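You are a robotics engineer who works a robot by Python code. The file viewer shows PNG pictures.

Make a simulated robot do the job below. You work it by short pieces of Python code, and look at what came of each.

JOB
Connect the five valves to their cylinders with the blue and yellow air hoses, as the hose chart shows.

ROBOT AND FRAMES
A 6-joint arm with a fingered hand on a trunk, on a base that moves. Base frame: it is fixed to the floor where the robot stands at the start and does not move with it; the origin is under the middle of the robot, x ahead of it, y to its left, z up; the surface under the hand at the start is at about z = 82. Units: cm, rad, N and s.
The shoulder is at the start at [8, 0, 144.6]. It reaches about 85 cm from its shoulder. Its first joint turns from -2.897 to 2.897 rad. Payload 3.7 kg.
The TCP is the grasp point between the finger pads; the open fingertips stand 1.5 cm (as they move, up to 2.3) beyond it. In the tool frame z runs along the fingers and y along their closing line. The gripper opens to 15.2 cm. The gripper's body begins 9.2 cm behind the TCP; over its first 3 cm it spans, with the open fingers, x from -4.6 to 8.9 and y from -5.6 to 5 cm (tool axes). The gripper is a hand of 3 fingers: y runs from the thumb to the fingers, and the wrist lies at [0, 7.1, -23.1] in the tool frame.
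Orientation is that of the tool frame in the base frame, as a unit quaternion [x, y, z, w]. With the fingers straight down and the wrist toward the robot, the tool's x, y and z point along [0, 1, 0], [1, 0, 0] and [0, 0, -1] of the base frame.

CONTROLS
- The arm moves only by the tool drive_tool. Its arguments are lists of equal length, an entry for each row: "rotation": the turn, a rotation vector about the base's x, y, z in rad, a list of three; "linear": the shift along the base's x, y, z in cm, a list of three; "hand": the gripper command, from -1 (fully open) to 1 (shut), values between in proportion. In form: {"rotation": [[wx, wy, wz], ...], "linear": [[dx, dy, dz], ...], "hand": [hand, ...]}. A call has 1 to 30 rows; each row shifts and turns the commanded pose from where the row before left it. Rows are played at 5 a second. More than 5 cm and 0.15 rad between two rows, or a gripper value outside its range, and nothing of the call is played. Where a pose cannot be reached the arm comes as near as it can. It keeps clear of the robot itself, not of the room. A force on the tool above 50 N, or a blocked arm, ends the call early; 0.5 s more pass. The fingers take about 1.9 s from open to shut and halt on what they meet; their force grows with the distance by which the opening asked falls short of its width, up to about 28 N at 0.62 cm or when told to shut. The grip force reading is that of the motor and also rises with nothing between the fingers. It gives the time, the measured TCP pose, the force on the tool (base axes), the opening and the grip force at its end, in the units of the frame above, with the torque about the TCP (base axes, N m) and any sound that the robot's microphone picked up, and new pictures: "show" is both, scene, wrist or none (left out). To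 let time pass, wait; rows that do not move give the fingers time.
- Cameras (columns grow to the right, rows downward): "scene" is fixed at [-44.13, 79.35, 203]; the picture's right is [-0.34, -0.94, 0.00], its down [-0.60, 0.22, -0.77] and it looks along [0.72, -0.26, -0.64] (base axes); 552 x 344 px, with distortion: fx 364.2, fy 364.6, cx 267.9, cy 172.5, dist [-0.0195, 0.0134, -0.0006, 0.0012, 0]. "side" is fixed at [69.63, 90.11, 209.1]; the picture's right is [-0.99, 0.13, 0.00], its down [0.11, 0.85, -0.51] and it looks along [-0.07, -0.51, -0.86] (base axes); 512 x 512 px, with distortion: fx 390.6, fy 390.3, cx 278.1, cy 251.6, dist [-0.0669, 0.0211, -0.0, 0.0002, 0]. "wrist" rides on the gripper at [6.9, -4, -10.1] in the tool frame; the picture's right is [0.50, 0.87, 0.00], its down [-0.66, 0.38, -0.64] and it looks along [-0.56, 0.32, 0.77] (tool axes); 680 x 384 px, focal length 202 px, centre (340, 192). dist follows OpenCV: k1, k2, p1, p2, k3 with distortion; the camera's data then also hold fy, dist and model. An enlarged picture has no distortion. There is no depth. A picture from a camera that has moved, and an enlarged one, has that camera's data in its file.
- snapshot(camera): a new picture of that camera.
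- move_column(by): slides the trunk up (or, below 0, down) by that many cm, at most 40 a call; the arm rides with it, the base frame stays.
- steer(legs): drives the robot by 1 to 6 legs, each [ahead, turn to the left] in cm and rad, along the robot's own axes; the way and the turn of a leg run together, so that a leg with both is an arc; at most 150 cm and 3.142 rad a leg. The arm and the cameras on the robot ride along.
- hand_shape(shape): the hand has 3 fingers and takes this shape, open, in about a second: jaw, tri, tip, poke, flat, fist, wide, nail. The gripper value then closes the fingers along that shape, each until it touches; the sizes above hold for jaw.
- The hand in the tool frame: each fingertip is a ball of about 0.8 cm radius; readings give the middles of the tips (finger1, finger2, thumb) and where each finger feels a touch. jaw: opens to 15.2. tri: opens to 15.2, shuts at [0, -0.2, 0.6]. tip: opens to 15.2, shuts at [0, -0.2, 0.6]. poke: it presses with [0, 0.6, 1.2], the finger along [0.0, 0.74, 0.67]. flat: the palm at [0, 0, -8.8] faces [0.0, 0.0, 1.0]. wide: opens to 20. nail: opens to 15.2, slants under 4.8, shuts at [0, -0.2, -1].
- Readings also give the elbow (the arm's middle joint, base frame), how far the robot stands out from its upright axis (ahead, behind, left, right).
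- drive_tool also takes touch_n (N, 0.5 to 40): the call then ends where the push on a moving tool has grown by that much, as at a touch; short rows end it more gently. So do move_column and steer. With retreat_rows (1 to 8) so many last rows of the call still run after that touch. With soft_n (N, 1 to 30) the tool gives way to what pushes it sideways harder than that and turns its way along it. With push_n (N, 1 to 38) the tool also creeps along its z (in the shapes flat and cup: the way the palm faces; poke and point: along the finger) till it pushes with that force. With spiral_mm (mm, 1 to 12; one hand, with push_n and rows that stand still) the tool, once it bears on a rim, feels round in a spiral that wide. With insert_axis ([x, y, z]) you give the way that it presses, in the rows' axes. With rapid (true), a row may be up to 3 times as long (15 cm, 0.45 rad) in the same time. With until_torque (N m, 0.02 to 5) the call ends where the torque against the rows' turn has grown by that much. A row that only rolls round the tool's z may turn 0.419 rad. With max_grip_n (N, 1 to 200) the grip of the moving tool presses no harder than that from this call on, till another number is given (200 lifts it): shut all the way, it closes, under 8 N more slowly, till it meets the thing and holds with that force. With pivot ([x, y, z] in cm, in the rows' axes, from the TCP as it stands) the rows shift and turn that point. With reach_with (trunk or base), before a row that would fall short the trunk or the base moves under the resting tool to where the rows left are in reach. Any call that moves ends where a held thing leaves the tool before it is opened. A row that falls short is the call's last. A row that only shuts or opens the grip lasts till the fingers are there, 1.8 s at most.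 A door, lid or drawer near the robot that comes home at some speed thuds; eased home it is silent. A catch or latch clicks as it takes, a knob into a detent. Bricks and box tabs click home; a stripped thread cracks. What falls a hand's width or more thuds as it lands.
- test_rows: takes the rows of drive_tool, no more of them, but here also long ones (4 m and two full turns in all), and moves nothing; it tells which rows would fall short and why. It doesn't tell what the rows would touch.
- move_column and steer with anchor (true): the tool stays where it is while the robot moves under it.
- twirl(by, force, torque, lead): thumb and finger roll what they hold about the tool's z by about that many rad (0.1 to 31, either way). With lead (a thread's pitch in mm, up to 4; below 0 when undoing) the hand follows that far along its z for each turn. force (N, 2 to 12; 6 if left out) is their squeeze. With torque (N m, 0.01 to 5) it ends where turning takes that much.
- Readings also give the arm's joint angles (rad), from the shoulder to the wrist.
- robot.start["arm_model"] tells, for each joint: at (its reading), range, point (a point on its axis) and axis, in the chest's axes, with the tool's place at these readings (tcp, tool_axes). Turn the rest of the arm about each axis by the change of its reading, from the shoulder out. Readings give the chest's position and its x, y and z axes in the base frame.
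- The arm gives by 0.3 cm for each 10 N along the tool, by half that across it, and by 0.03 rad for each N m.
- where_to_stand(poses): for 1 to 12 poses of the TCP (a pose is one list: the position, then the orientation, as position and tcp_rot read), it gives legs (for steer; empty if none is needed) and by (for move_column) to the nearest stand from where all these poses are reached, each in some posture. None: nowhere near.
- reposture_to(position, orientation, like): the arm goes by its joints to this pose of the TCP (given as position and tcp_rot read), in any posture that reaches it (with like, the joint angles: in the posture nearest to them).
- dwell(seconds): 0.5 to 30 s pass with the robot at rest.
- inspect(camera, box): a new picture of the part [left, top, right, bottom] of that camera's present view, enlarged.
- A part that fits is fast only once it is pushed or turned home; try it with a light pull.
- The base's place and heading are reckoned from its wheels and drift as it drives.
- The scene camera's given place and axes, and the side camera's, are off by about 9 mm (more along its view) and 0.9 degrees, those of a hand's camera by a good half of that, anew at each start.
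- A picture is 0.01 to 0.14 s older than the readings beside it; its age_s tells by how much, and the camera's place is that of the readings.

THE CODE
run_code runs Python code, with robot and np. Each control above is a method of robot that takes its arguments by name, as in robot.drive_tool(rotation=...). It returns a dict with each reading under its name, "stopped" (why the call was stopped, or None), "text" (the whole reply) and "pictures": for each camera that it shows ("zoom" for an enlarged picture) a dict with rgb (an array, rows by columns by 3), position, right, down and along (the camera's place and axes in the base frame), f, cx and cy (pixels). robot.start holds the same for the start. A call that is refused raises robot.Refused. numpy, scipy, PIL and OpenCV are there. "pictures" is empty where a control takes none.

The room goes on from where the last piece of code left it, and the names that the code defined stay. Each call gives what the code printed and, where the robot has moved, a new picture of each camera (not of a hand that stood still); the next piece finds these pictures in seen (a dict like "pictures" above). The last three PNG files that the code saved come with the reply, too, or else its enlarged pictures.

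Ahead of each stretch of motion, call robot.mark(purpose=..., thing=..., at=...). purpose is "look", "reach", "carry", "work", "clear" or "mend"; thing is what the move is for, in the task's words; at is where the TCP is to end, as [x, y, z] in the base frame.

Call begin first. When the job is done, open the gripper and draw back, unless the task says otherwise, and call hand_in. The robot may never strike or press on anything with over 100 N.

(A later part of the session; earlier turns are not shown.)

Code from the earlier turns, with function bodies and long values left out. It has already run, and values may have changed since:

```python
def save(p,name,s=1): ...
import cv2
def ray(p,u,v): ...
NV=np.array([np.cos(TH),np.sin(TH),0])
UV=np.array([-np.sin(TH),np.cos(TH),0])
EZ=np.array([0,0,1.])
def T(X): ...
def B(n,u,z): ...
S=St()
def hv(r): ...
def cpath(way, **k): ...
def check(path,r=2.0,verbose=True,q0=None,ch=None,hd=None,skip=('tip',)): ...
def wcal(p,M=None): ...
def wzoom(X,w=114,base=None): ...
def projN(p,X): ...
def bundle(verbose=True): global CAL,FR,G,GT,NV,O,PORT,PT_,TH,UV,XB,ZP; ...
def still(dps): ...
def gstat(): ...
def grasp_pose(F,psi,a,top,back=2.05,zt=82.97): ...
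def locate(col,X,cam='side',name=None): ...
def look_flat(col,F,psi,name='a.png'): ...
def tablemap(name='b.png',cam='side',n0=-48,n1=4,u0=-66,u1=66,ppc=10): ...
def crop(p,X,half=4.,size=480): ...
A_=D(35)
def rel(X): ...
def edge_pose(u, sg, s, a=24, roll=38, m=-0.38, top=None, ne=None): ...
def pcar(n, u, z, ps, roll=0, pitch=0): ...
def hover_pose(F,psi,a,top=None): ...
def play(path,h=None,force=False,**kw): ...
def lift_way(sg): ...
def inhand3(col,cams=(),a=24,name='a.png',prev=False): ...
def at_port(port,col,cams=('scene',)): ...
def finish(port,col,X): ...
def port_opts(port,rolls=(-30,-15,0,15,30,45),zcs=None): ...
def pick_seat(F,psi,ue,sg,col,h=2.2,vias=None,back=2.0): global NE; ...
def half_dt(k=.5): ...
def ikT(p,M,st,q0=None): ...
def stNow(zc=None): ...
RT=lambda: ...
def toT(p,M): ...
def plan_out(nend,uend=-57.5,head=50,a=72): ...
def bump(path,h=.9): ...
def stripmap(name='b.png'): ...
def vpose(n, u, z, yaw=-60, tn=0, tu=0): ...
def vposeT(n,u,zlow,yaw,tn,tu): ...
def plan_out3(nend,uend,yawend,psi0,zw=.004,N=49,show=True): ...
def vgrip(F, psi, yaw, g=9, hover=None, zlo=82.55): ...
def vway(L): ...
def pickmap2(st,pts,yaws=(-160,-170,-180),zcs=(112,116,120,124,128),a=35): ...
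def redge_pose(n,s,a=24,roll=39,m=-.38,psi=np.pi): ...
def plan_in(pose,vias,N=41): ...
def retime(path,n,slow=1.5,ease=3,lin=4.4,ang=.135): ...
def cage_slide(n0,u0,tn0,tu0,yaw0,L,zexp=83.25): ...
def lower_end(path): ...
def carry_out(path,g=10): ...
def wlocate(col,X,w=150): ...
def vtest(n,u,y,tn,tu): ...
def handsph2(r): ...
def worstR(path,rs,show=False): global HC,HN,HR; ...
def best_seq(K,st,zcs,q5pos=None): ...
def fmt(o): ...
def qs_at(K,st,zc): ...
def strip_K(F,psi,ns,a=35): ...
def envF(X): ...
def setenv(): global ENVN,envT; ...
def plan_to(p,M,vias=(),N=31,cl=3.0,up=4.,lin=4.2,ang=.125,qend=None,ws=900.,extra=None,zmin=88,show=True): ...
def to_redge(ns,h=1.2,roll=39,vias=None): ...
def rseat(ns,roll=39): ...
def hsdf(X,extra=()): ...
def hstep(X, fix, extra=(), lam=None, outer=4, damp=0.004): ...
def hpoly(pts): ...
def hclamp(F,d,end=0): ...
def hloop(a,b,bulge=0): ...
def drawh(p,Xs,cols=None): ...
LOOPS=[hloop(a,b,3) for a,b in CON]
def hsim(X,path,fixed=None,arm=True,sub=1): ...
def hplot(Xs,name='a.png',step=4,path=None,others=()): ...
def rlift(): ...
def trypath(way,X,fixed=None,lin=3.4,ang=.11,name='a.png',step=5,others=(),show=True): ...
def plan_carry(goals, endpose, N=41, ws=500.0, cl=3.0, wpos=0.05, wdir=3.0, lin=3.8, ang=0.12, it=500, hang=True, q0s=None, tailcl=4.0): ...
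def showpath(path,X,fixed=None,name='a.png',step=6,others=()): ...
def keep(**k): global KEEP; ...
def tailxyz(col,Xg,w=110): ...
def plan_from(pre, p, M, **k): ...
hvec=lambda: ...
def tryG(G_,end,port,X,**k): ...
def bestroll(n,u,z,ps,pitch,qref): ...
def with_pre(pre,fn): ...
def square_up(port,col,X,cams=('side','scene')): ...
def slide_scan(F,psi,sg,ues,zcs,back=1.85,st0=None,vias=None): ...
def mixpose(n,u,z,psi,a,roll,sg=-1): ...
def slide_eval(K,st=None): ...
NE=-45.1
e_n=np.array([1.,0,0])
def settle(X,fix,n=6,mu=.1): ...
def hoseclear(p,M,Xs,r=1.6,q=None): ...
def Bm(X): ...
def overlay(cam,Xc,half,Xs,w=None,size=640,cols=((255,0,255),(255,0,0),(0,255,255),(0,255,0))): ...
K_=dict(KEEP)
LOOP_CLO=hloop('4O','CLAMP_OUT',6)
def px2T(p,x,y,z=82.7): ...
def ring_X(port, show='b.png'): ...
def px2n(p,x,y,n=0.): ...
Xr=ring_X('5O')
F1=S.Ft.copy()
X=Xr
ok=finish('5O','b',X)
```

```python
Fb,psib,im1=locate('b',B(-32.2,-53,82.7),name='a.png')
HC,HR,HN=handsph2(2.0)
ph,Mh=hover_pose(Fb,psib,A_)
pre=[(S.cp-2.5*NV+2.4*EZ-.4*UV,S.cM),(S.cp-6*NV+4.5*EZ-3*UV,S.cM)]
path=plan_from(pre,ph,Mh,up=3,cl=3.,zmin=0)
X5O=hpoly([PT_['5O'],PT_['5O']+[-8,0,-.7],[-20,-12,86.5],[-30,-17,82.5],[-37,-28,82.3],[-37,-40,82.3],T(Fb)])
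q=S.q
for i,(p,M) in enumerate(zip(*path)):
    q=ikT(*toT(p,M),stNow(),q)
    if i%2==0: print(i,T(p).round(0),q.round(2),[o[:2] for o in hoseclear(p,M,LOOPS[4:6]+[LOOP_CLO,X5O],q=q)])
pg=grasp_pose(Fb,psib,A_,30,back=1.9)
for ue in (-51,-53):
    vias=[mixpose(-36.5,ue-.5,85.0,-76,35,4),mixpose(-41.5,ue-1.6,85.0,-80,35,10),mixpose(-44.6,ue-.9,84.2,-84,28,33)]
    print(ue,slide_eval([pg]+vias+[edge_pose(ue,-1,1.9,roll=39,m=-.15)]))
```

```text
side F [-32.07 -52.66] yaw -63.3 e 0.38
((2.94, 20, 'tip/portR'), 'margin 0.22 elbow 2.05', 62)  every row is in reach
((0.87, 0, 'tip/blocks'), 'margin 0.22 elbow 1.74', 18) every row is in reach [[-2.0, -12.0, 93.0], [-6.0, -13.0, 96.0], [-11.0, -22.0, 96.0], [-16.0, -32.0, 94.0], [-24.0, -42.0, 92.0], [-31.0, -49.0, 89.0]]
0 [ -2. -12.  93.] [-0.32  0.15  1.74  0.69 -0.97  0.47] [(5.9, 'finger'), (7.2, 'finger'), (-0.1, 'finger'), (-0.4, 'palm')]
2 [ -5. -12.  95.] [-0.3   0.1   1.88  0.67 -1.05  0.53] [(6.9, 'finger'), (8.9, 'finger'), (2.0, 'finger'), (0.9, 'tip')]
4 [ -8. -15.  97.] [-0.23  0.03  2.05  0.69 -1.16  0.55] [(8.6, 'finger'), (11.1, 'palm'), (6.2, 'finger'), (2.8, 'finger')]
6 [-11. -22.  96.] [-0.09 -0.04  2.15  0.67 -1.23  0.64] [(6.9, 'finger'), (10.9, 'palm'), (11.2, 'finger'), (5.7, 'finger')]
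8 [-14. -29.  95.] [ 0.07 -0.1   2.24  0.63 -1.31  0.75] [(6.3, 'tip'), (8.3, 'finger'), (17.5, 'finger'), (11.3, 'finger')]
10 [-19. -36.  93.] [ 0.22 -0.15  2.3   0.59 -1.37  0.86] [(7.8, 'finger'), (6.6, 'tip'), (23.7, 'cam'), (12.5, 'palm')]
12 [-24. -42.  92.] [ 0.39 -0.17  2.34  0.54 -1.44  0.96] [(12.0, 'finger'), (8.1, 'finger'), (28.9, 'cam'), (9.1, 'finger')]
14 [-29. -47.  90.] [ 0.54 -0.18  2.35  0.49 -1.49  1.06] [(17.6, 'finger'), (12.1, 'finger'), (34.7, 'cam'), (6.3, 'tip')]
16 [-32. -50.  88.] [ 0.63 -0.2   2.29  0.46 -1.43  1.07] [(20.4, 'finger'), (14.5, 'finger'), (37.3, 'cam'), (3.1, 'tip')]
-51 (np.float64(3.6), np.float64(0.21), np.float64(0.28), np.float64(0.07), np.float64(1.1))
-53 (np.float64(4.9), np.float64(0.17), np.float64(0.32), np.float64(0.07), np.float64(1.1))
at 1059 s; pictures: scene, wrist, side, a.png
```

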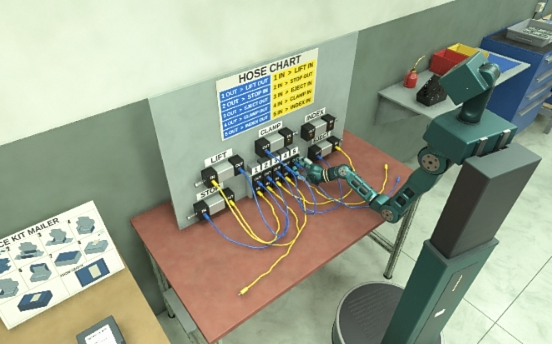

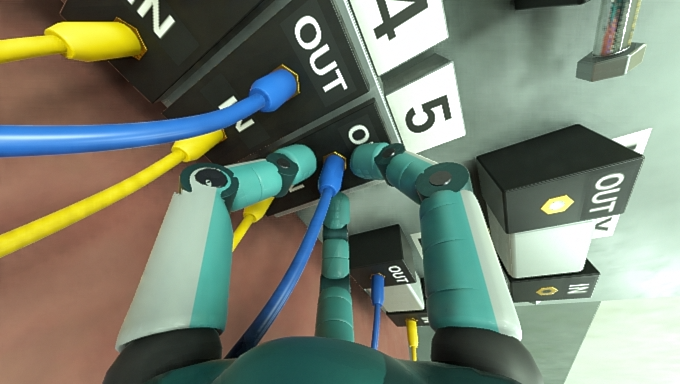

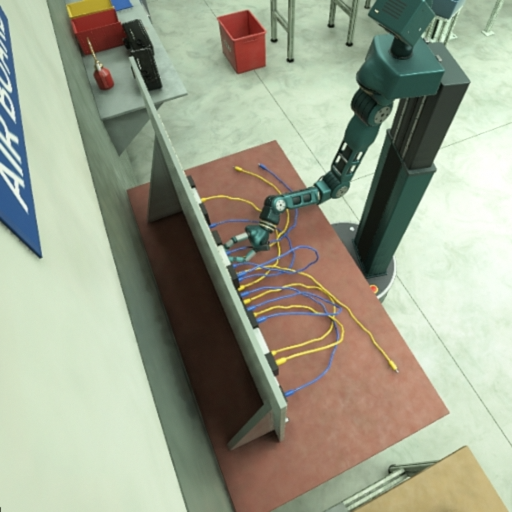

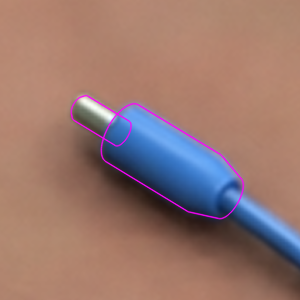

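```python
robot.mark(purpose='reach',thing='blue hose',at=ph.tolist())
n=len(path[0]);r=play(path,[S.h]*7+[hv(1.62)]*(n-7));gstat()
Fw,pw=look_flat('b',Fb,psib)
tablemap('c.png')
```

```text
F [ 0.82 -0.02 -0.1 ] w 1.6 g 0.2 tips r [1.59 1.63 1.65] z [0.66 0.56 0.56] touch None 
flat [-32.1  -52.35] yaw -65.9 shift [-0.03  0.31] inl 68 e 0.30
at 1063 s; pictures: scene, wrist, side, a.png, c.png
```

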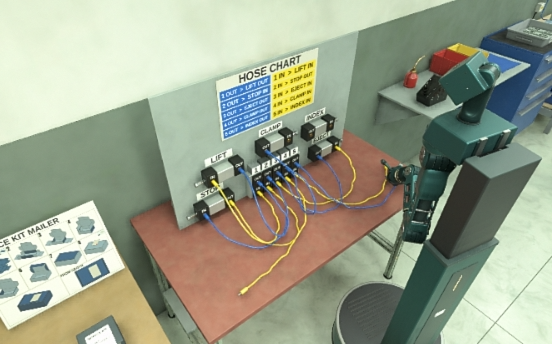

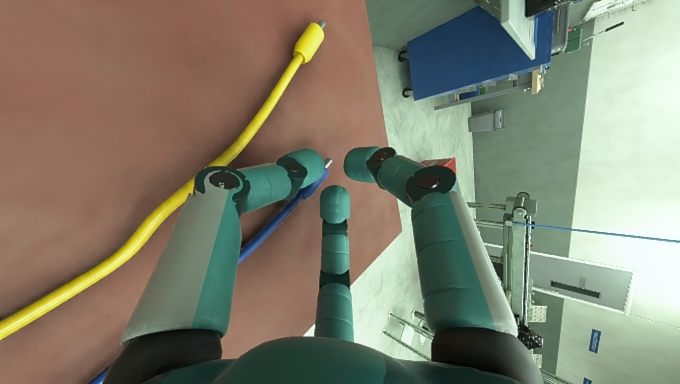

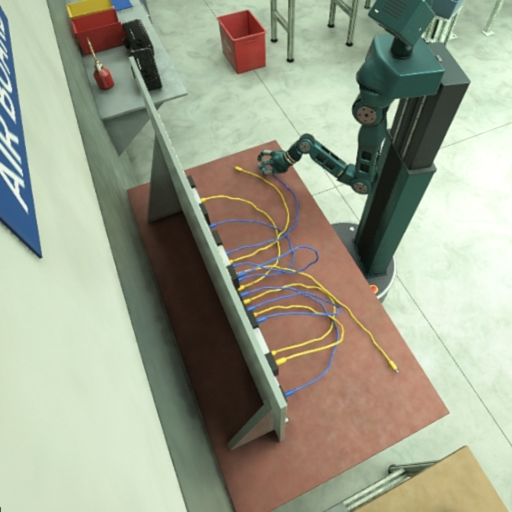

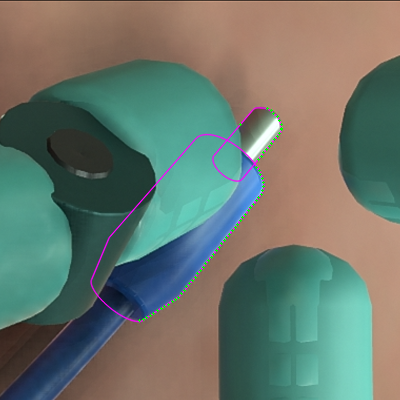

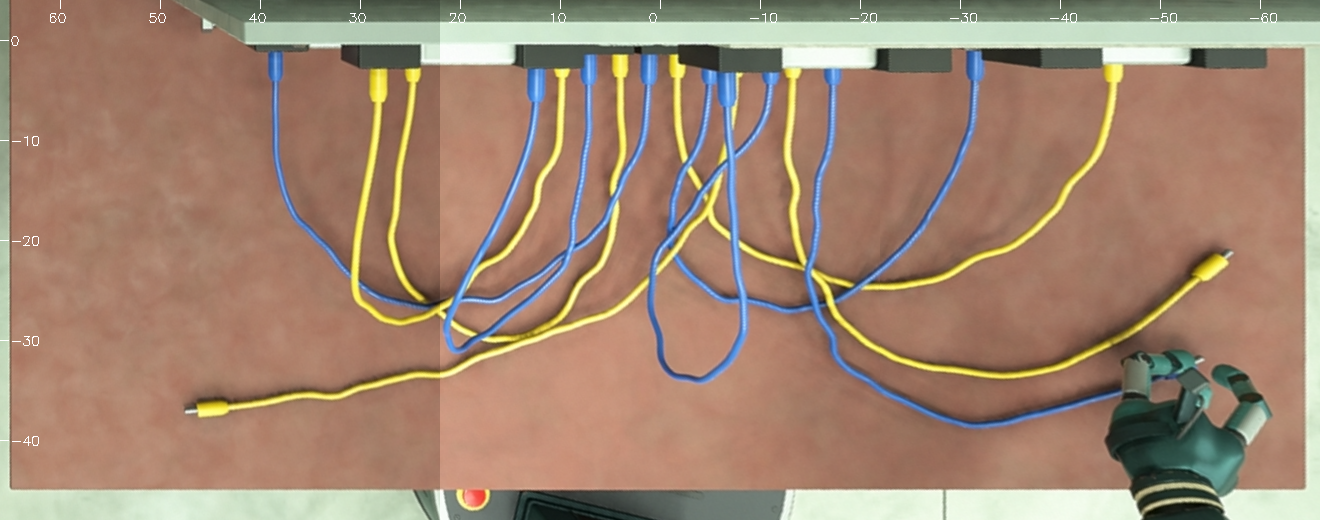

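```python
ue=-50.5
vias=[mixpose(-37,-51.4,84.9,-74,35,4),mixpose(-41.5,-52.2,85.0,-80,35,10),mixpose(-44.7,-51.4,84.2,-84,28,33)]
ev=slide_eval([grasp_pose(Fw,pw,A_,30,back=1.95)]+vias+[edge_pose(ue,-1,1.9,roll=39,m=-.15)]);print(ev,NE);assert ev[0]>2.5
ok=pick_seat(Fw,pw,ue,-1,'b',vias=vias,back=1.95);print(ok)
```

```text
(np.float64(3.4), np.float64(0.21), np.float64(0.27), np.float64(0.07), np.float64(1.1)) -45.645025209282224
tips high [83.36 83.5 ] [-0.3  -0.33 -0.4 ]
pinch: tips z [82.82 82.87] F [0.33 0.43 2.5 ] w 1.56 g 5.6 tips r [0.84 1.45 1.45] z [0.28 0.52 0.46] touch [None, [-1.05, 0.15, 0.59], [-0.41, -1.26, 0.79]] 
rows 19 joint margin 0.27 max step 0.10 clear (1.4, 'finger', 'table', 0) end q [ 1.4  -0.6   2.02  1.52 -1.02  0.25]
F [ 0.21 -0.37 -0.3 ] w 1.42 g 2.5 tips r [0.91 1.46 1.51] z [0.39 0.68 0.59] touch [None, [-1.02, 0.27, 0.56], [-0.33, -1.05, 0.69]] 
edge n -45.58 at u -59.0 slope -0.014 pts 65 -63.8 -54.2
NE -45.47750810222779
sunk, stopped False s 0.20 side -0.15
F [-0.21  1.1   2.6 ] w 1.79 g 0.0 tips r [1.28 1.64 1.62] z [0.54 0.57 0.54] touch [[0.7, 0.25, 0.73], None, [-0.18, -1.11, 0.4]] 
 tips [[-46.5, -50.98, 83.78], [-46.45, -50.14, 81.34], [-44.26, -50.11, 83.07]] touch [[-46.09, -50.93, 83.37], [-44.77, -50.05, 82.92]]
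True
at 1074 s; pictures: scene, wrist, side, c.png, b.png
```

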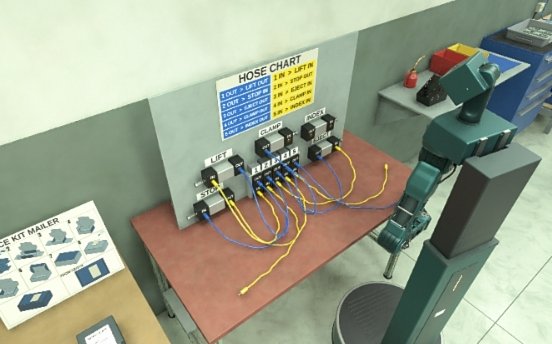

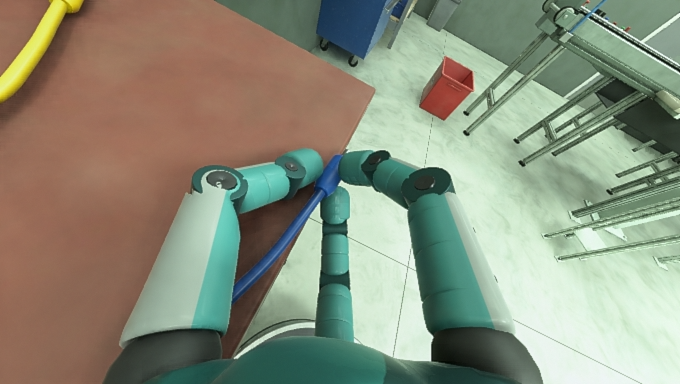

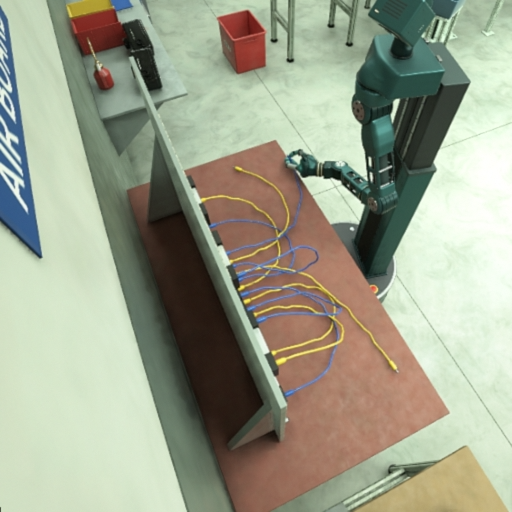

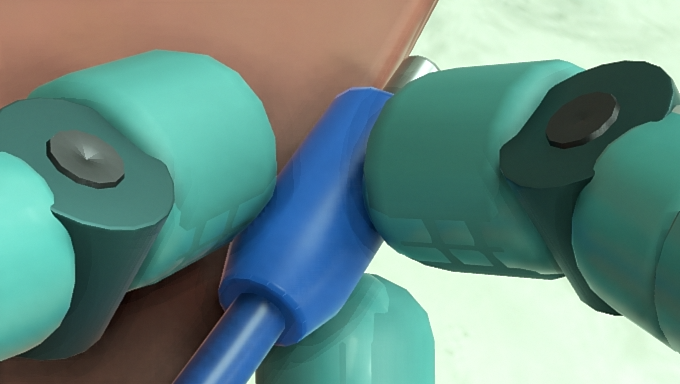

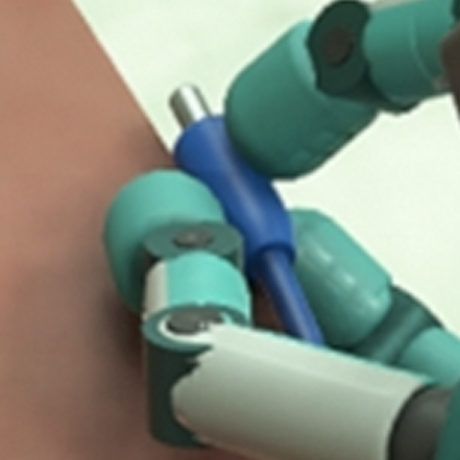

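```python
r=play(still([.03*S.up-.06*NV]*2+[0*EZ]*2),hv(1.0),max_grip_n=16);gstat()
inhand3('b',cams=('side',),name='b.png');half_dt(.4);print(S.Ft,S.dt)
HC,HR,HN=handsph2(1.3)
F0=T(S.p+S.M@S.Ft);d0=RT().T@S.M@S.dt;pa=PT_['5O']
X2=hpoly([F0,F0-7*d0,[-38,-30,82.3],[-24,-15,85],pa+[-8,0,-1],pa]);FX=hclamp(pa,e_n,1);X2=settle(X2,{**hclamp(F0,d0),**FX})
print(PT_['INDEX_OUT']);port_opts('INDEX_OUT',rolls=(-15,0,15),zcs=(128,))
K_['v5']=([-14,-13,70],[0,-4,93.5]);keep(**K_)
pv=pcar(-8.5,-21.4,106,3,0,0)
G7=[(-42,-52,88,-82,20,-5),(-34,-47,95,-68,10,-10),(-24,-38,102,-45,0,-12),(-15,-28,106,-18,0,-6)]
pre=cpath(lift_way(-1)[:1]+[(S.cp+.9*S.up+2.0*EZ-.4*UV,S.cM)],lin=1.2,ease=1)
path=with_pre(pre,lambda:plan_carry(G7,pv,N=33,wpos=.05,wdir=6,ws=400.,lin=3.4,ang=.11,hang=False,cl=2.5));Xs=showpath(path,X2,fixed=FX,step=3)
```

```text
F [ 0.   -0.73 -0.5 ] w 1.69 g 10.6 tips r [1.13 1.06 1.62] z [0.5  0.47 0.45] touch [[0.6, 0.21, 0.63], [-0.46, 0.13, 0.45], [0.07, -1.05, 0.44]] 
in hand: moved [-0.02  0.01  0.04] turned 0.3 beta 21.7 inl [38, 29] | yaw -89.6 pitch -3.0 tip [-45.54 -53.5   82.51] offs [array([-0.23,  0.17, -0.12])]
 lower tips behind F 2.11 top 1.41 dist [1.41, 1.22, 1.18] side -1.2
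[ 0.4  -0.06  2.35] [0.29 0.18 0.94]
[  0.   -20.53 104.87]
roll -15: | 128 m0.14 e2.0 w-1.8 c2.7 
roll 0: | 128 m0.25 e2.0 w-1.7 c2.7 
roll 15: | 128 m0.39 e1.9 w-1.5 c2.6 
0 [-46. -52.  83.] h-88 e-3 [ 1.31 -0.6   1.97  1.56 -0.93  0.21] m 0.55 s 0.05 (1.89, 'palm/table') (7.5, 'roll') tail [  0. -11.  92.]
3 [-46. -52.  85.] h-88 e-3 [ 1.34 -0.6   2.07  1.5  -0.97  0.31] m 0.50 s 0.02 (2.91, 'finger/table') (8.5, 'roll') tail [  0. -11.  92.]
6 [-43. -52.  89.] h-81 e2 [ 1.29 -0.58  2.08  1.6  -1.04  0.26] m 0.48 s 0.05 (2.31, 'finger/table') (8.2, 'roll') tail [  0. -11.  92.]
9 [-36. -49.  94.] h-66 e7 [ 1.16 -0.53  2.1   1.76 -1.19  0.28] m 0.47 s 0.05 (2.99, 'upper/column') (7.8, 'roll') tail [  0. -11.  92.]
12 [-29. -44.  99.] h-49 e9 [ 1.   -0.44  2.17  1.78 -1.3   0.46] m 0.39 s 0.07 (2.37, 'upper/column') (7.7, 'roll') tail [  0. -11.  92.]
15 [-22. -37. 103.] h-32 e9 [ 0.71 -0.32  2.32  1.63 -1.29  0.69] m 0.25 s 0.10 (2.96, 'upper/column') (7.6, 'roll') tail [  0. -11.  92.]
18 [-17. -31. 105.] h-17 e9 [ 0.47 -0.12  2.37  1.4  -1.41  0.85] m 0.20 s 0.07 (8.04, 'upper/column') (7.9, 'roll') tail [  0. -11.  92.]
21 [-13. -26. 106.] h-5 e6 [ 0.28  0.08  2.37  1.17 -1.6   0.92] m 0.20 s 0.08 (9.0, 'tip/table') (8.6, 'roll') tail [  0. -11.  92.]
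24 [ -9. -22. 106.] h2 e2 [ 0.09  0.26  2.34  0.94 -1.82  0.94] m 0.19 s 0.07 (8.16, 'upper/table') (9.2, 'roll') tail [  0. -11.  92.]
26 [ -9. -21. 106.] h3 e0 [ 0.03  0.31  2.33  0.87 -1.89  0.94] m 0.12 s 0.02 (8.61, 'upper/table') (8.5, 'fore') tail [  0. -11.  92.]
((1.89, 0, 'palm/table'), 'margin 0.12 elbow 1.97', 27) (7.5, 'roll') every row is in reach
at 1075 s; pictures: scene, wrist, side, b.png, a.png
```

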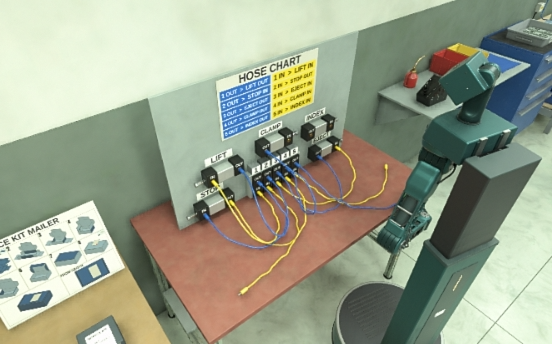

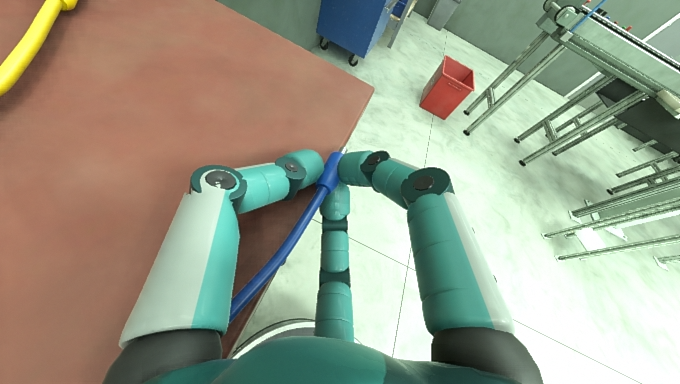

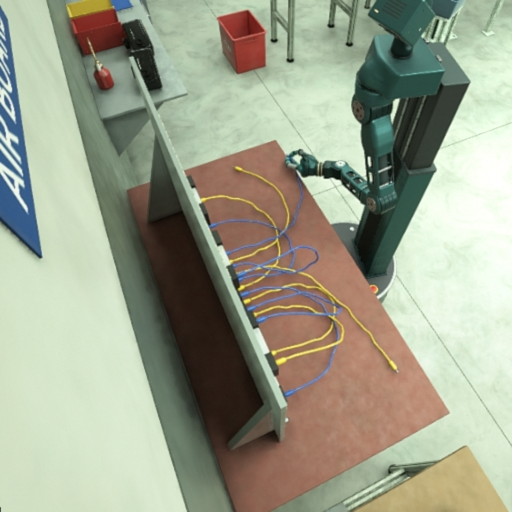

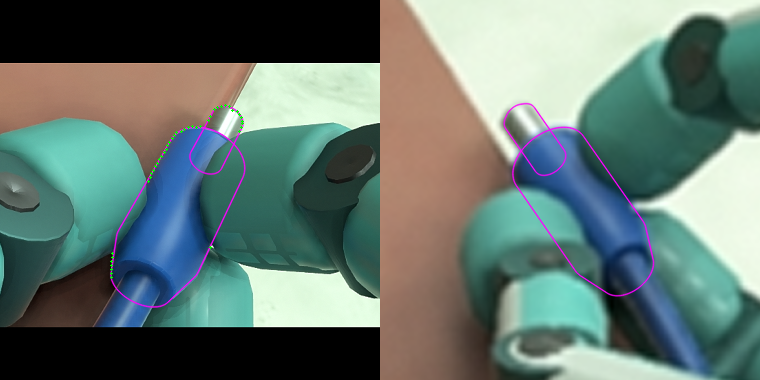

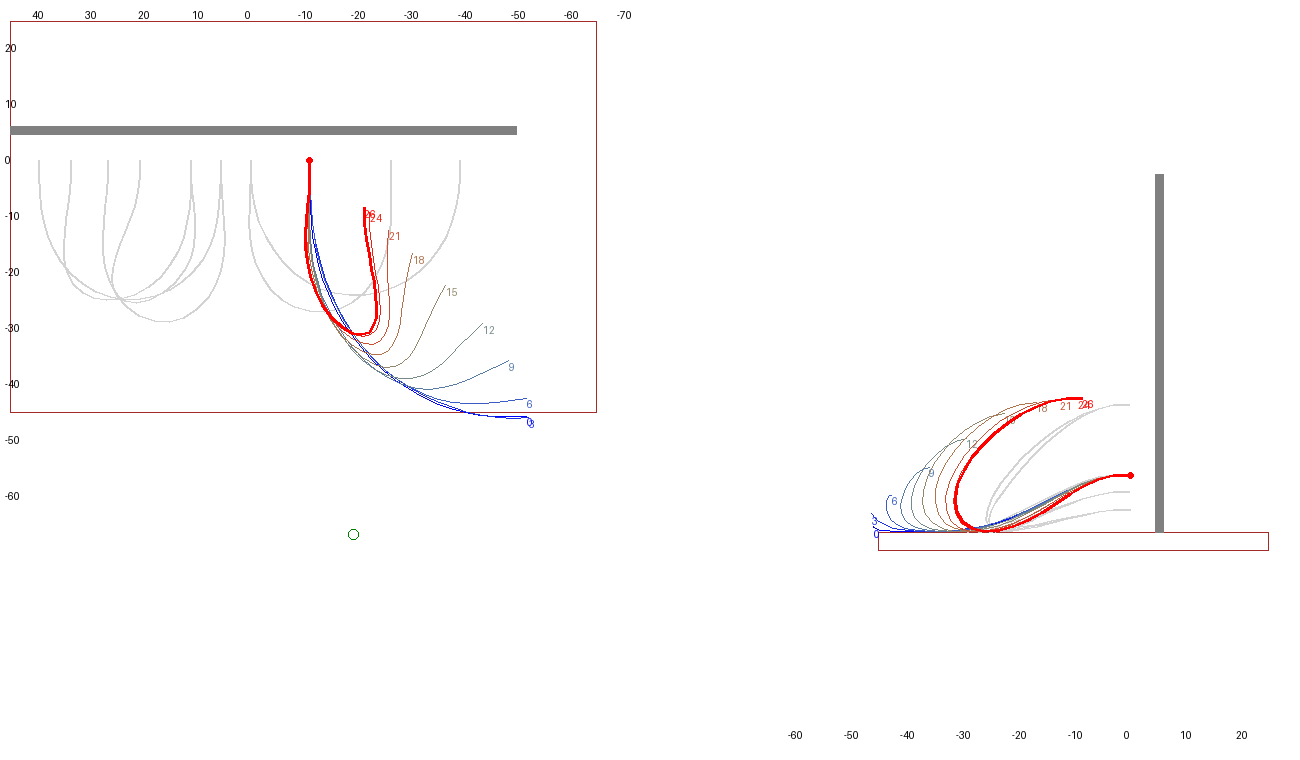

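```python
pv=pcar(-8.5,-21.4,106,3,15,0)
G7=[(-42,-54,88,-88,15,-5),(-33,-51,95,-80,0,-10),(-23,-41,102,-55,0,-12),(-14,-29,106,-22,8,-6)]
path=with_pre(pre,lambda:plan_carry(G7,pv,N=33,wpos=.05,wdir=6,ws=400.,lin=3.4,ang=.11,hang=False,cl=4.5));Xs=showpath(path,X2,fixed=FX,step=3)
check(path,1.3)
```

```text
0 [-46. -52.  83.] h-88 e-3 [ 1.31 -0.6   1.97  1.56 -0.93  0.21] m 0.55 s 0.05 (1.89, 'palm/table') (7.5, 'roll') tail [  0. -11.  92.]
3 [-46. -52.  85.] h-88 e-3 [ 1.34 -0.6   2.07  1.5  -0.97  0.31] m 0.50 s 0.02 (2.91, 'finger/table') (8.5, 'roll') tail [  0. -11.  92.]
6 [-45. -54.  88.] h-85 e-1 [ 1.32 -0.55  2.17  1.29 -1.03  0.43] m 0.39 s 0.10 (4.18, 'finger/table') (9.4, 'roll') tail [  0. -11.  92.]
9 [-41. -56.  90.] h-76 e-2 [ 1.11 -0.38  2.31  0.87 -1.18  0.74] m 0.25 s 0.15 (4.21, 'upper/column') (10.1, 'roll') tail [  0. -11.  92.]
12 [-34. -55.  93.] h-73 e-1 [ 0.57 -0.24  2.41  0.24 -1.26  1.14] m 0.16 s 0.24 (4.38, 'upper/column') (9.7, 'roll') tail [  0. -11.  92.]
15 [-27. -48.  98.] h-68 e12 [ 0.06 -0.22  2.4  -0.29 -1.17  1.39] m 0.17 s 0.14 (4.41, 'upper/column') (9.4, 'roll') tail [  0. -11.  92.]
18 [-21. -41. 102.] h-55 e19 [-0.15 -0.22  2.4  -0.3  -1.04  1.35] m 0.16 s 0.06 (4.41, 'upper/column') (9.0, 'roll') tail [  0. -11.  92.]
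21 [-16. -34. 104.] h-41 e18 [-0.15 -0.17  2.43  0.06 -1.02  1.18] m 0.13 s 0.14 (6.09, 'upper/column') (8.5, 'roll') tail [  0. -11.  92.]
24 [-12. -29. 105.] h-28 e12 [-0.06 -0.05  2.44  0.48 -1.2   1.07] m 0.13 s 0.14 (8.98, 'upper/column') (7.9, 'roll') tail [  0. -11.  92.]
27 [ -9. -24. 105.] h-12 e5 [ 0.05  0.12  2.37  0.85 -1.5   1.03] m 0.19 s 0.11 (8.33, 'upper/table') (8.2, 'roll') tail [  0. -11.  92.]
30 [ -9. -22. 106.] h2 e0 [ 0.11  0.26  2.27  1.07 -1.72  1.03] m 0.28 s 0.05 (8.19, 'upper/table') (9.0, 'roll') tail [  0. -11.  92.]
31 [ -9. -21. 106.] h3 e-0 [ 0.12  0.28  2.26  1.09 -1.75  1.03] m 0.26 s 0.02 (8.31, 'upper/table') (9.1, 'roll') tail [  0. -11.  92.]
((1.89, 0, 'palm/table'), 'margin 0.12 elbow 1.97', 32) (7.5, 'roll') every row is in reach
rows 32 joint margin 0.12 max step 0.24 clear (1.7, 'palm', 'table', 0) end q [ 0.12  0.28  2.26  1.09 -1.75  1.03]
at 1075 s; pictures: scene, wrist, side, a.png
```

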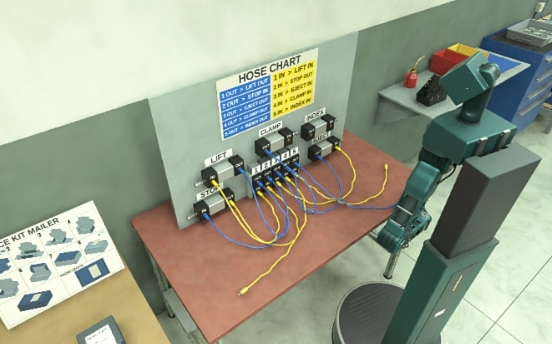

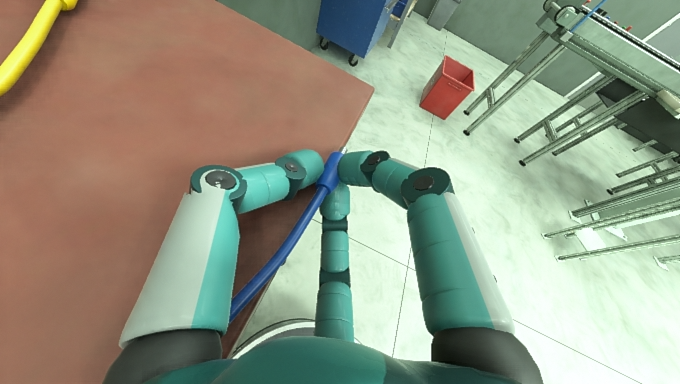

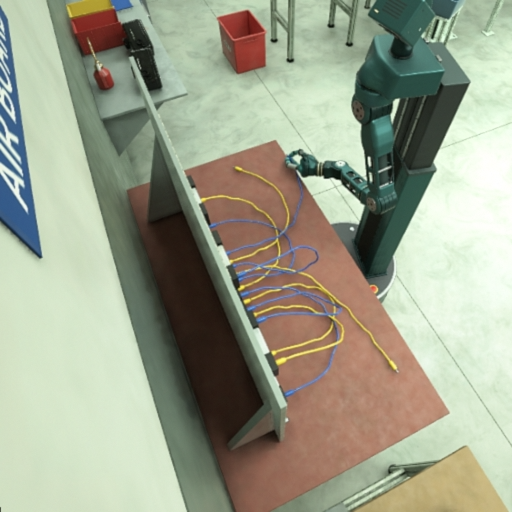

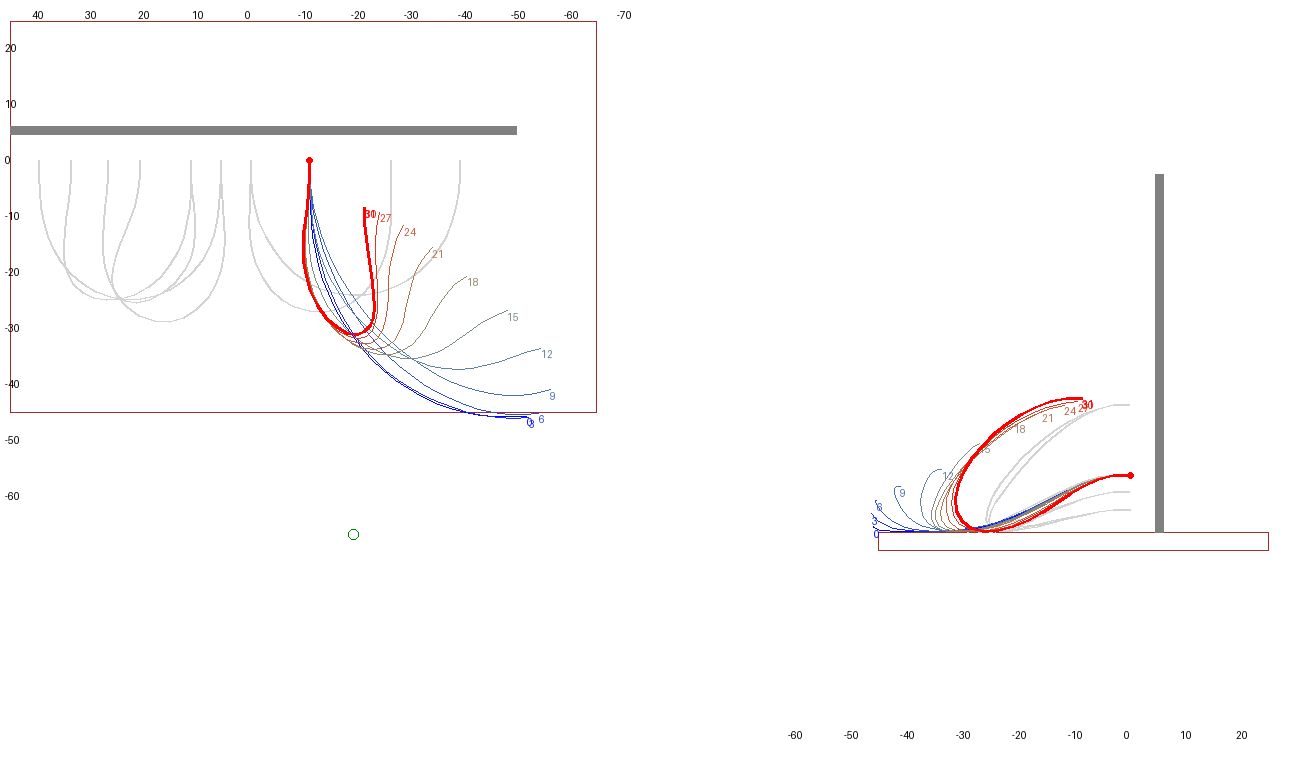

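```python
G7=[(-41,-53,88,-84,20,-5),(-32,-49,95,-70,12,-10),(-22,-39,102,-45,10,-12),(-14,-28,106,-18,12,-6)]
path=with_pre(pre,lambda:plan_carry(G7,pv,N=33,wpos=.04,wdir=5,ws=700.,lin=3.4,ang=.11,hang=False,cl=3.3));Xs=showpath(path,X2,fixed=FX,step=3)
check(path,1.3)
```

```text
0 [-46. -52.  83.] h-88 e-3 [ 1.31 -0.6   1.97  1.56 -0.93  0.21] m 0.55 s 0.05 (1.89, 'palm/table') (7.5, 'roll') tail [  0. -11.  92.]
3 [-46. -52.  85.] h-88 e-3 [ 1.34 -0.6   2.07  1.5  -0.97  0.31] m 0.50 s 0.02 (2.91, 'finger/table') (8.5, 'roll') tail [  0. -11.  92.]
6 [-44. -53.  89.] h-82 e3 [ 1.33 -0.56  2.09  1.54 -1.06  0.24] m 0.48 s 0.05 (3.05, 'finger/table') (8.8, 'roll') tail [  0. -11.  92.]
9 [-36. -51.  93.] h-66 e10 [ 1.18 -0.47  2.07  1.65 -1.21  0.22] m 0.50 s 0.06 (3.86, 'upper/column') (8.1, 'roll') tail [  0. -11.  92.]
12 [-28. -46.  98.] h-50 e11 [ 0.96 -0.38  2.15  1.66 -1.25  0.41] m 0.42 s 0.08 (3.2, 'upper/column') (7.9, 'roll') tail [  0. -11.  92.]
15 [-22. -39. 102.] h-36 e10 [ 0.69 -0.3   2.3   1.53 -1.23  0.66] m 0.26 s 0.10 (3.34, 'upper/column') (7.6, 'roll') tail [  0. -11.  92.]
18 [-16. -31. 105.] h-22 e9 [ 0.41 -0.15  2.36  1.34 -1.26  0.85] m 0.20 s 0.09 (7.07, 'upper/column') (7.2, 'roll') tail [  0. -11.  92.]
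21 [-11. -25. 106.] h-7 e6 [ 0.23  0.08  2.32  1.19 -1.5   0.96] m 0.25 s 0.09 (8.97, 'upper/table') (7.8, 'roll') tail [  0. -11.  92.]
24 [ -9. -22. 106.] h2 e1 [ 0.13  0.26  2.27  1.1  -1.72  1.02] m 0.29 s 0.05 (8.18, 'upper/table') (8.7, 'roll') tail [  0. -11.  92.]
25 [ -9. -21. 106.] h3 e-0 [ 0.12  0.28  2.26  1.09 -1.75  1.03] m 0.26 s 0.03 (8.31, 'upper/table') (8.9, 'roll') tail [  0. -11.  92.]
((1.89, 0, 'palm/table'), 'margin 0.20 elbow 1.97', 26) (7.2, 'roll') every row is in reach
rows 26 joint margin 0.20 max step 0.10 clear (1.7, 'palm', 'table', 0) end q [ 0.12  0.28  2.26  1.09 -1.75  1.03]
at 1075 s; pictures: scene, wrist, side, a.png
```

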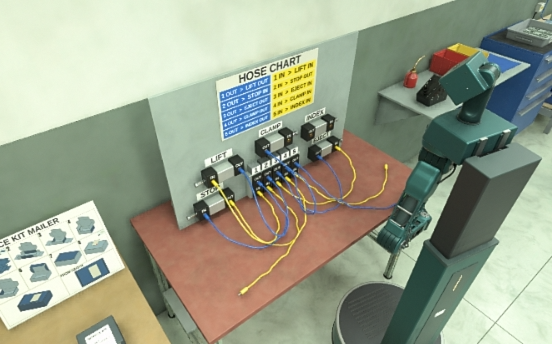

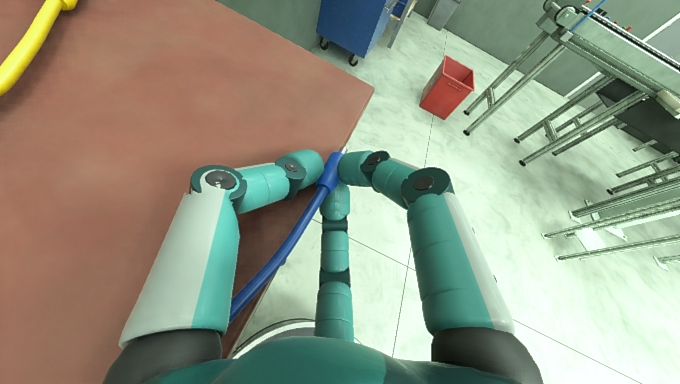

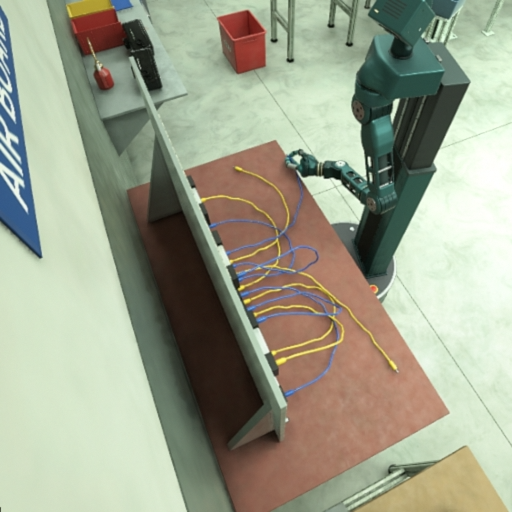

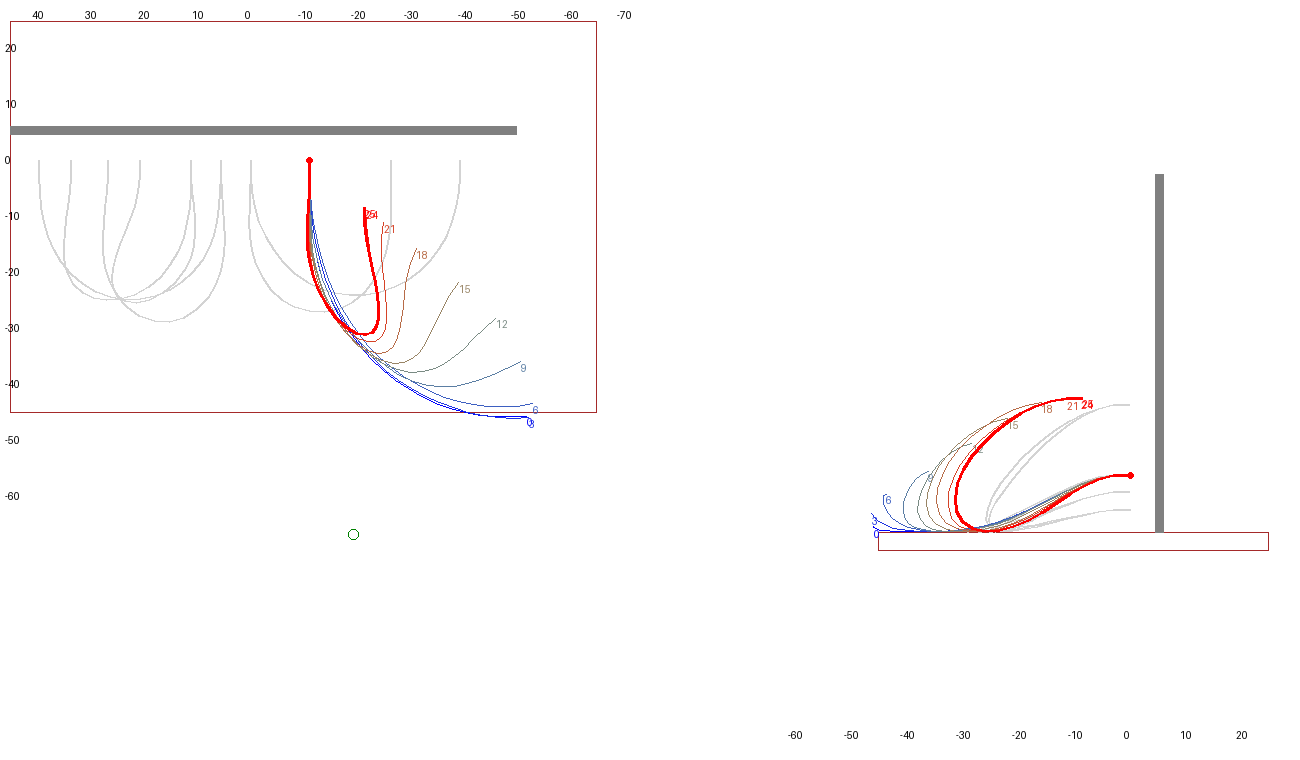

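```python
robot.mark(purpose='carry',thing='blue hose to INDEX OUT',at=path[0][-1].tolist())
r=play(path);gstat();X=at_port('INDEX_OUT','b',cams=('side','scene'));print(S.Ft,S.dt)
```

```text
F [ 0.22  0.04 -0.3 ] w 1.68 g 11.0 tips r [1.22 1.06 1.62] z [0.33 0.47 0.45] touch [[0.6, 0.22, 0.66], [-0.48, 0.15, 0.47], [-0.04, -0.99, 0.4]] 
ports [('INDEX_OUT', [-0.21, 0.06, 0.1])]
INDEX_OUT seen [ -0.19 -20.48 104.99] model [ -0.01 -20.52 104.89] e 0.30 n 160
in hand: moved [ 0.14  0.06 -0.17] turned 3.2 beta 18.5 inl [39, 48, 23] | yaw 5.6 pitch -1.3 tip [ -7.57 -21.41 106.02] offs [array([-0.04, -0.02,  0.04]), array([-0.02, -0.02, -0.01])]
 lower tips behind F 1.99 top 1.53 dist [1.33, 1.21, 1.37] side 2.0
rel [ 7.47  0.91 -1.08]
[ 0.54 -0.01  2.18] [0.29 0.13 0.95]
at 1081 s; pictures: scene, wrist, side, a.png, b.png
```

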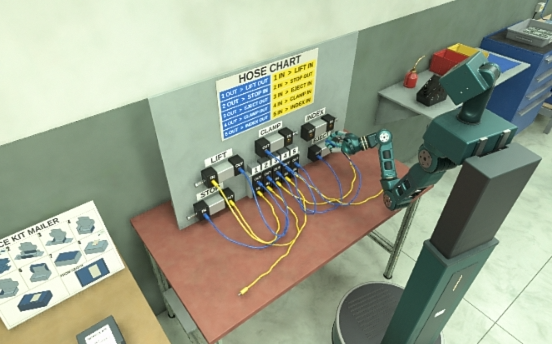

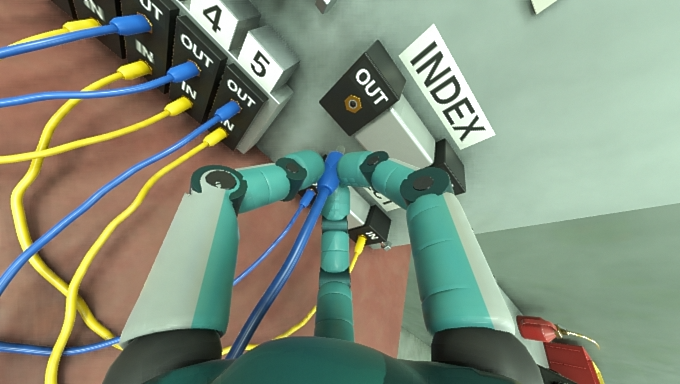

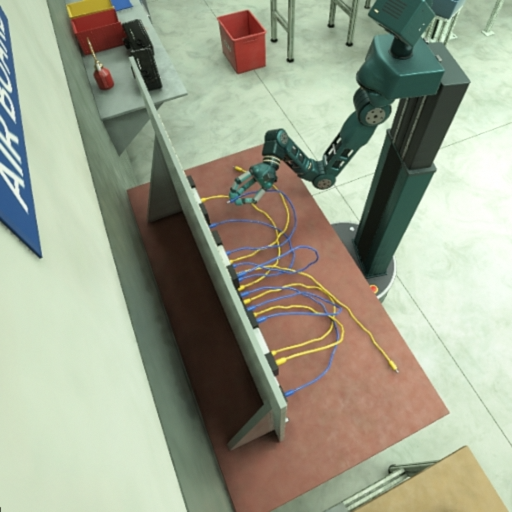

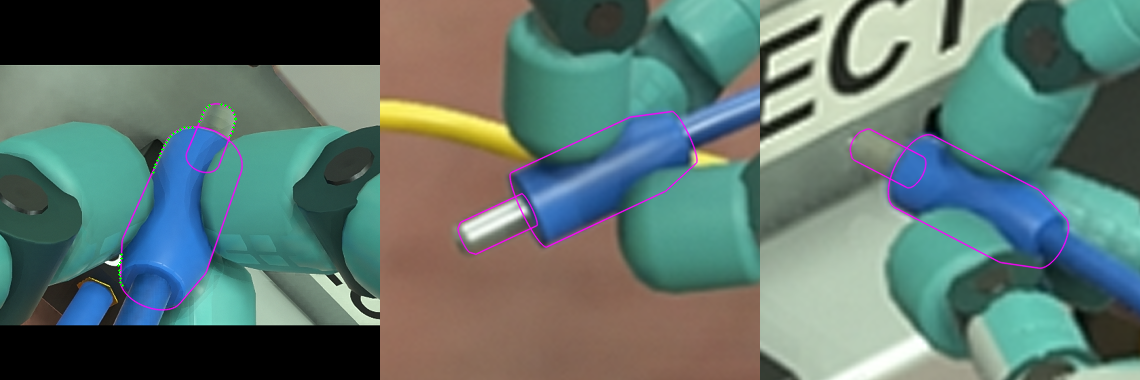

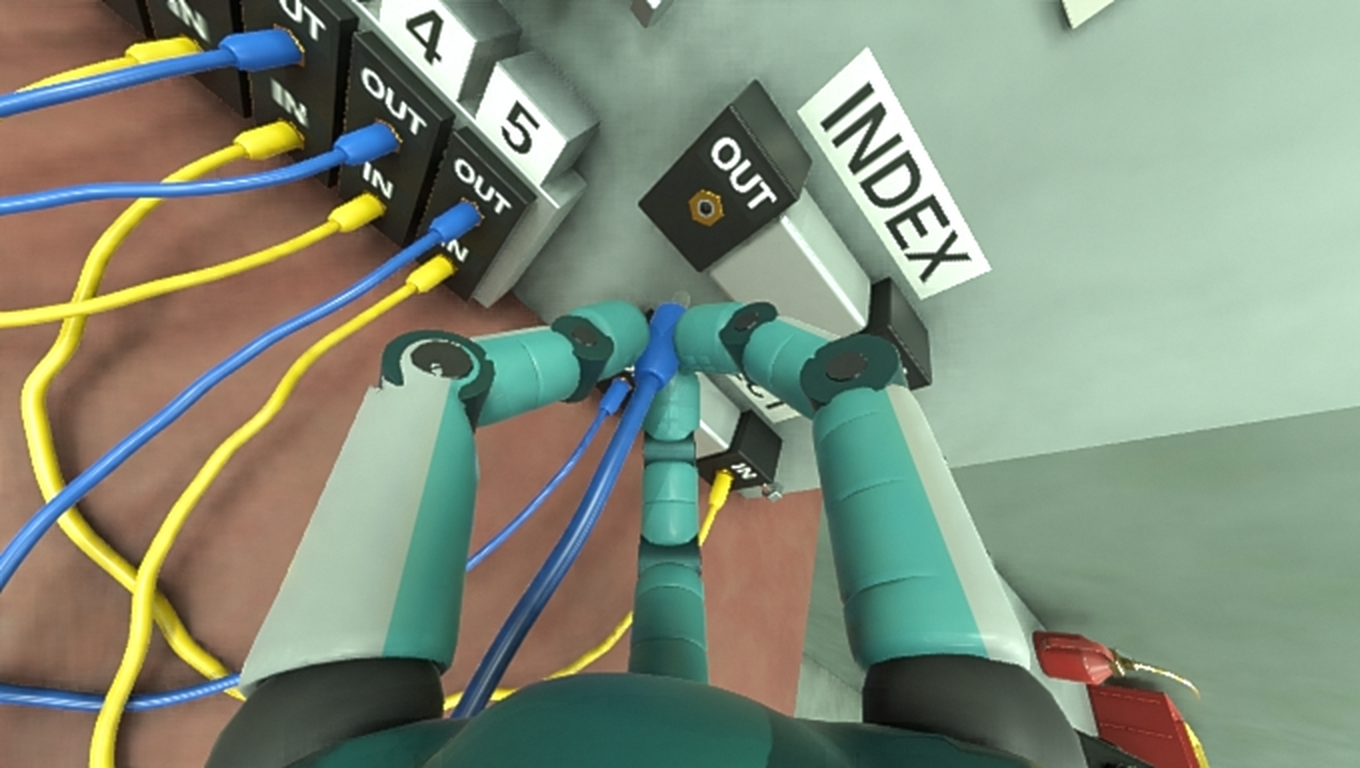

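```python
X=square_up('INDEX_OUT','b',X)
Xr=ring_X('INDEX_OUT',show='c.png');print(T(X),rel(X),rel(Xr))
F1=S.Ft.copy()
for a in (0,.5,1):
    S.Ft=F1-a*(F1-S.F0);print(a,rel(Xr))
S.Ft=F1
```

```text
rows 6 joint margin 0.28 max step 0.05 clear (5.2, 'finger', 'INDEX', 5) end q [-0.02  0.33  2.09  0.91 -1.54  0.99]
(2.6, 'finger', 'INDEX') margin 0.50
INDEX_OUT seen [ -0.16 -20.54 104.86] model [ -0.01 -20.52 104.89] e 0.83 n 189
in hand: moved [-0.05 -0.17  0.02] turned 0.8 beta 18.5 inl [40, 55, 26] | yaw 1.3 pitch 0.4 tip [ -1.54 -20.57 105.  ] offs [array([-0.04, -0.06,  0.07]), array([-0.07, -0.09, -0.02])]
 lower tips behind F 2.00 top 1.51 dist [1.47, 1.26, 1.23] side 2.7
rel [ 1.46  0.01 -0.19] Ft moved [-0.05 -0.17  0.02]
F [ 0.3 -0.4 -0.1] w 1.74 g 11.3 tips r [1.22 1.06 1.63] z [0.33 0.47 0.38] touch [[0.59, 0.17, 0.61], [-0.49, 0.15, 0.47], [-0.01, -1.01, 0.47]] 
ring [-20.58 104.75   0.39] 250
[ -0.08 -20.56 104.81] [ 1.46  0.01 -0.19] [ 1.54 -0.01 -0.24]
0 [ 1.54 -0.01 -0.24]
0.5 [ 1.53  0.07 -0.29]
1 [ 1.52  0.14 -0.34]
at 1083 s; pictures: scene, wrist, side, a.png, b.png, c.png
```

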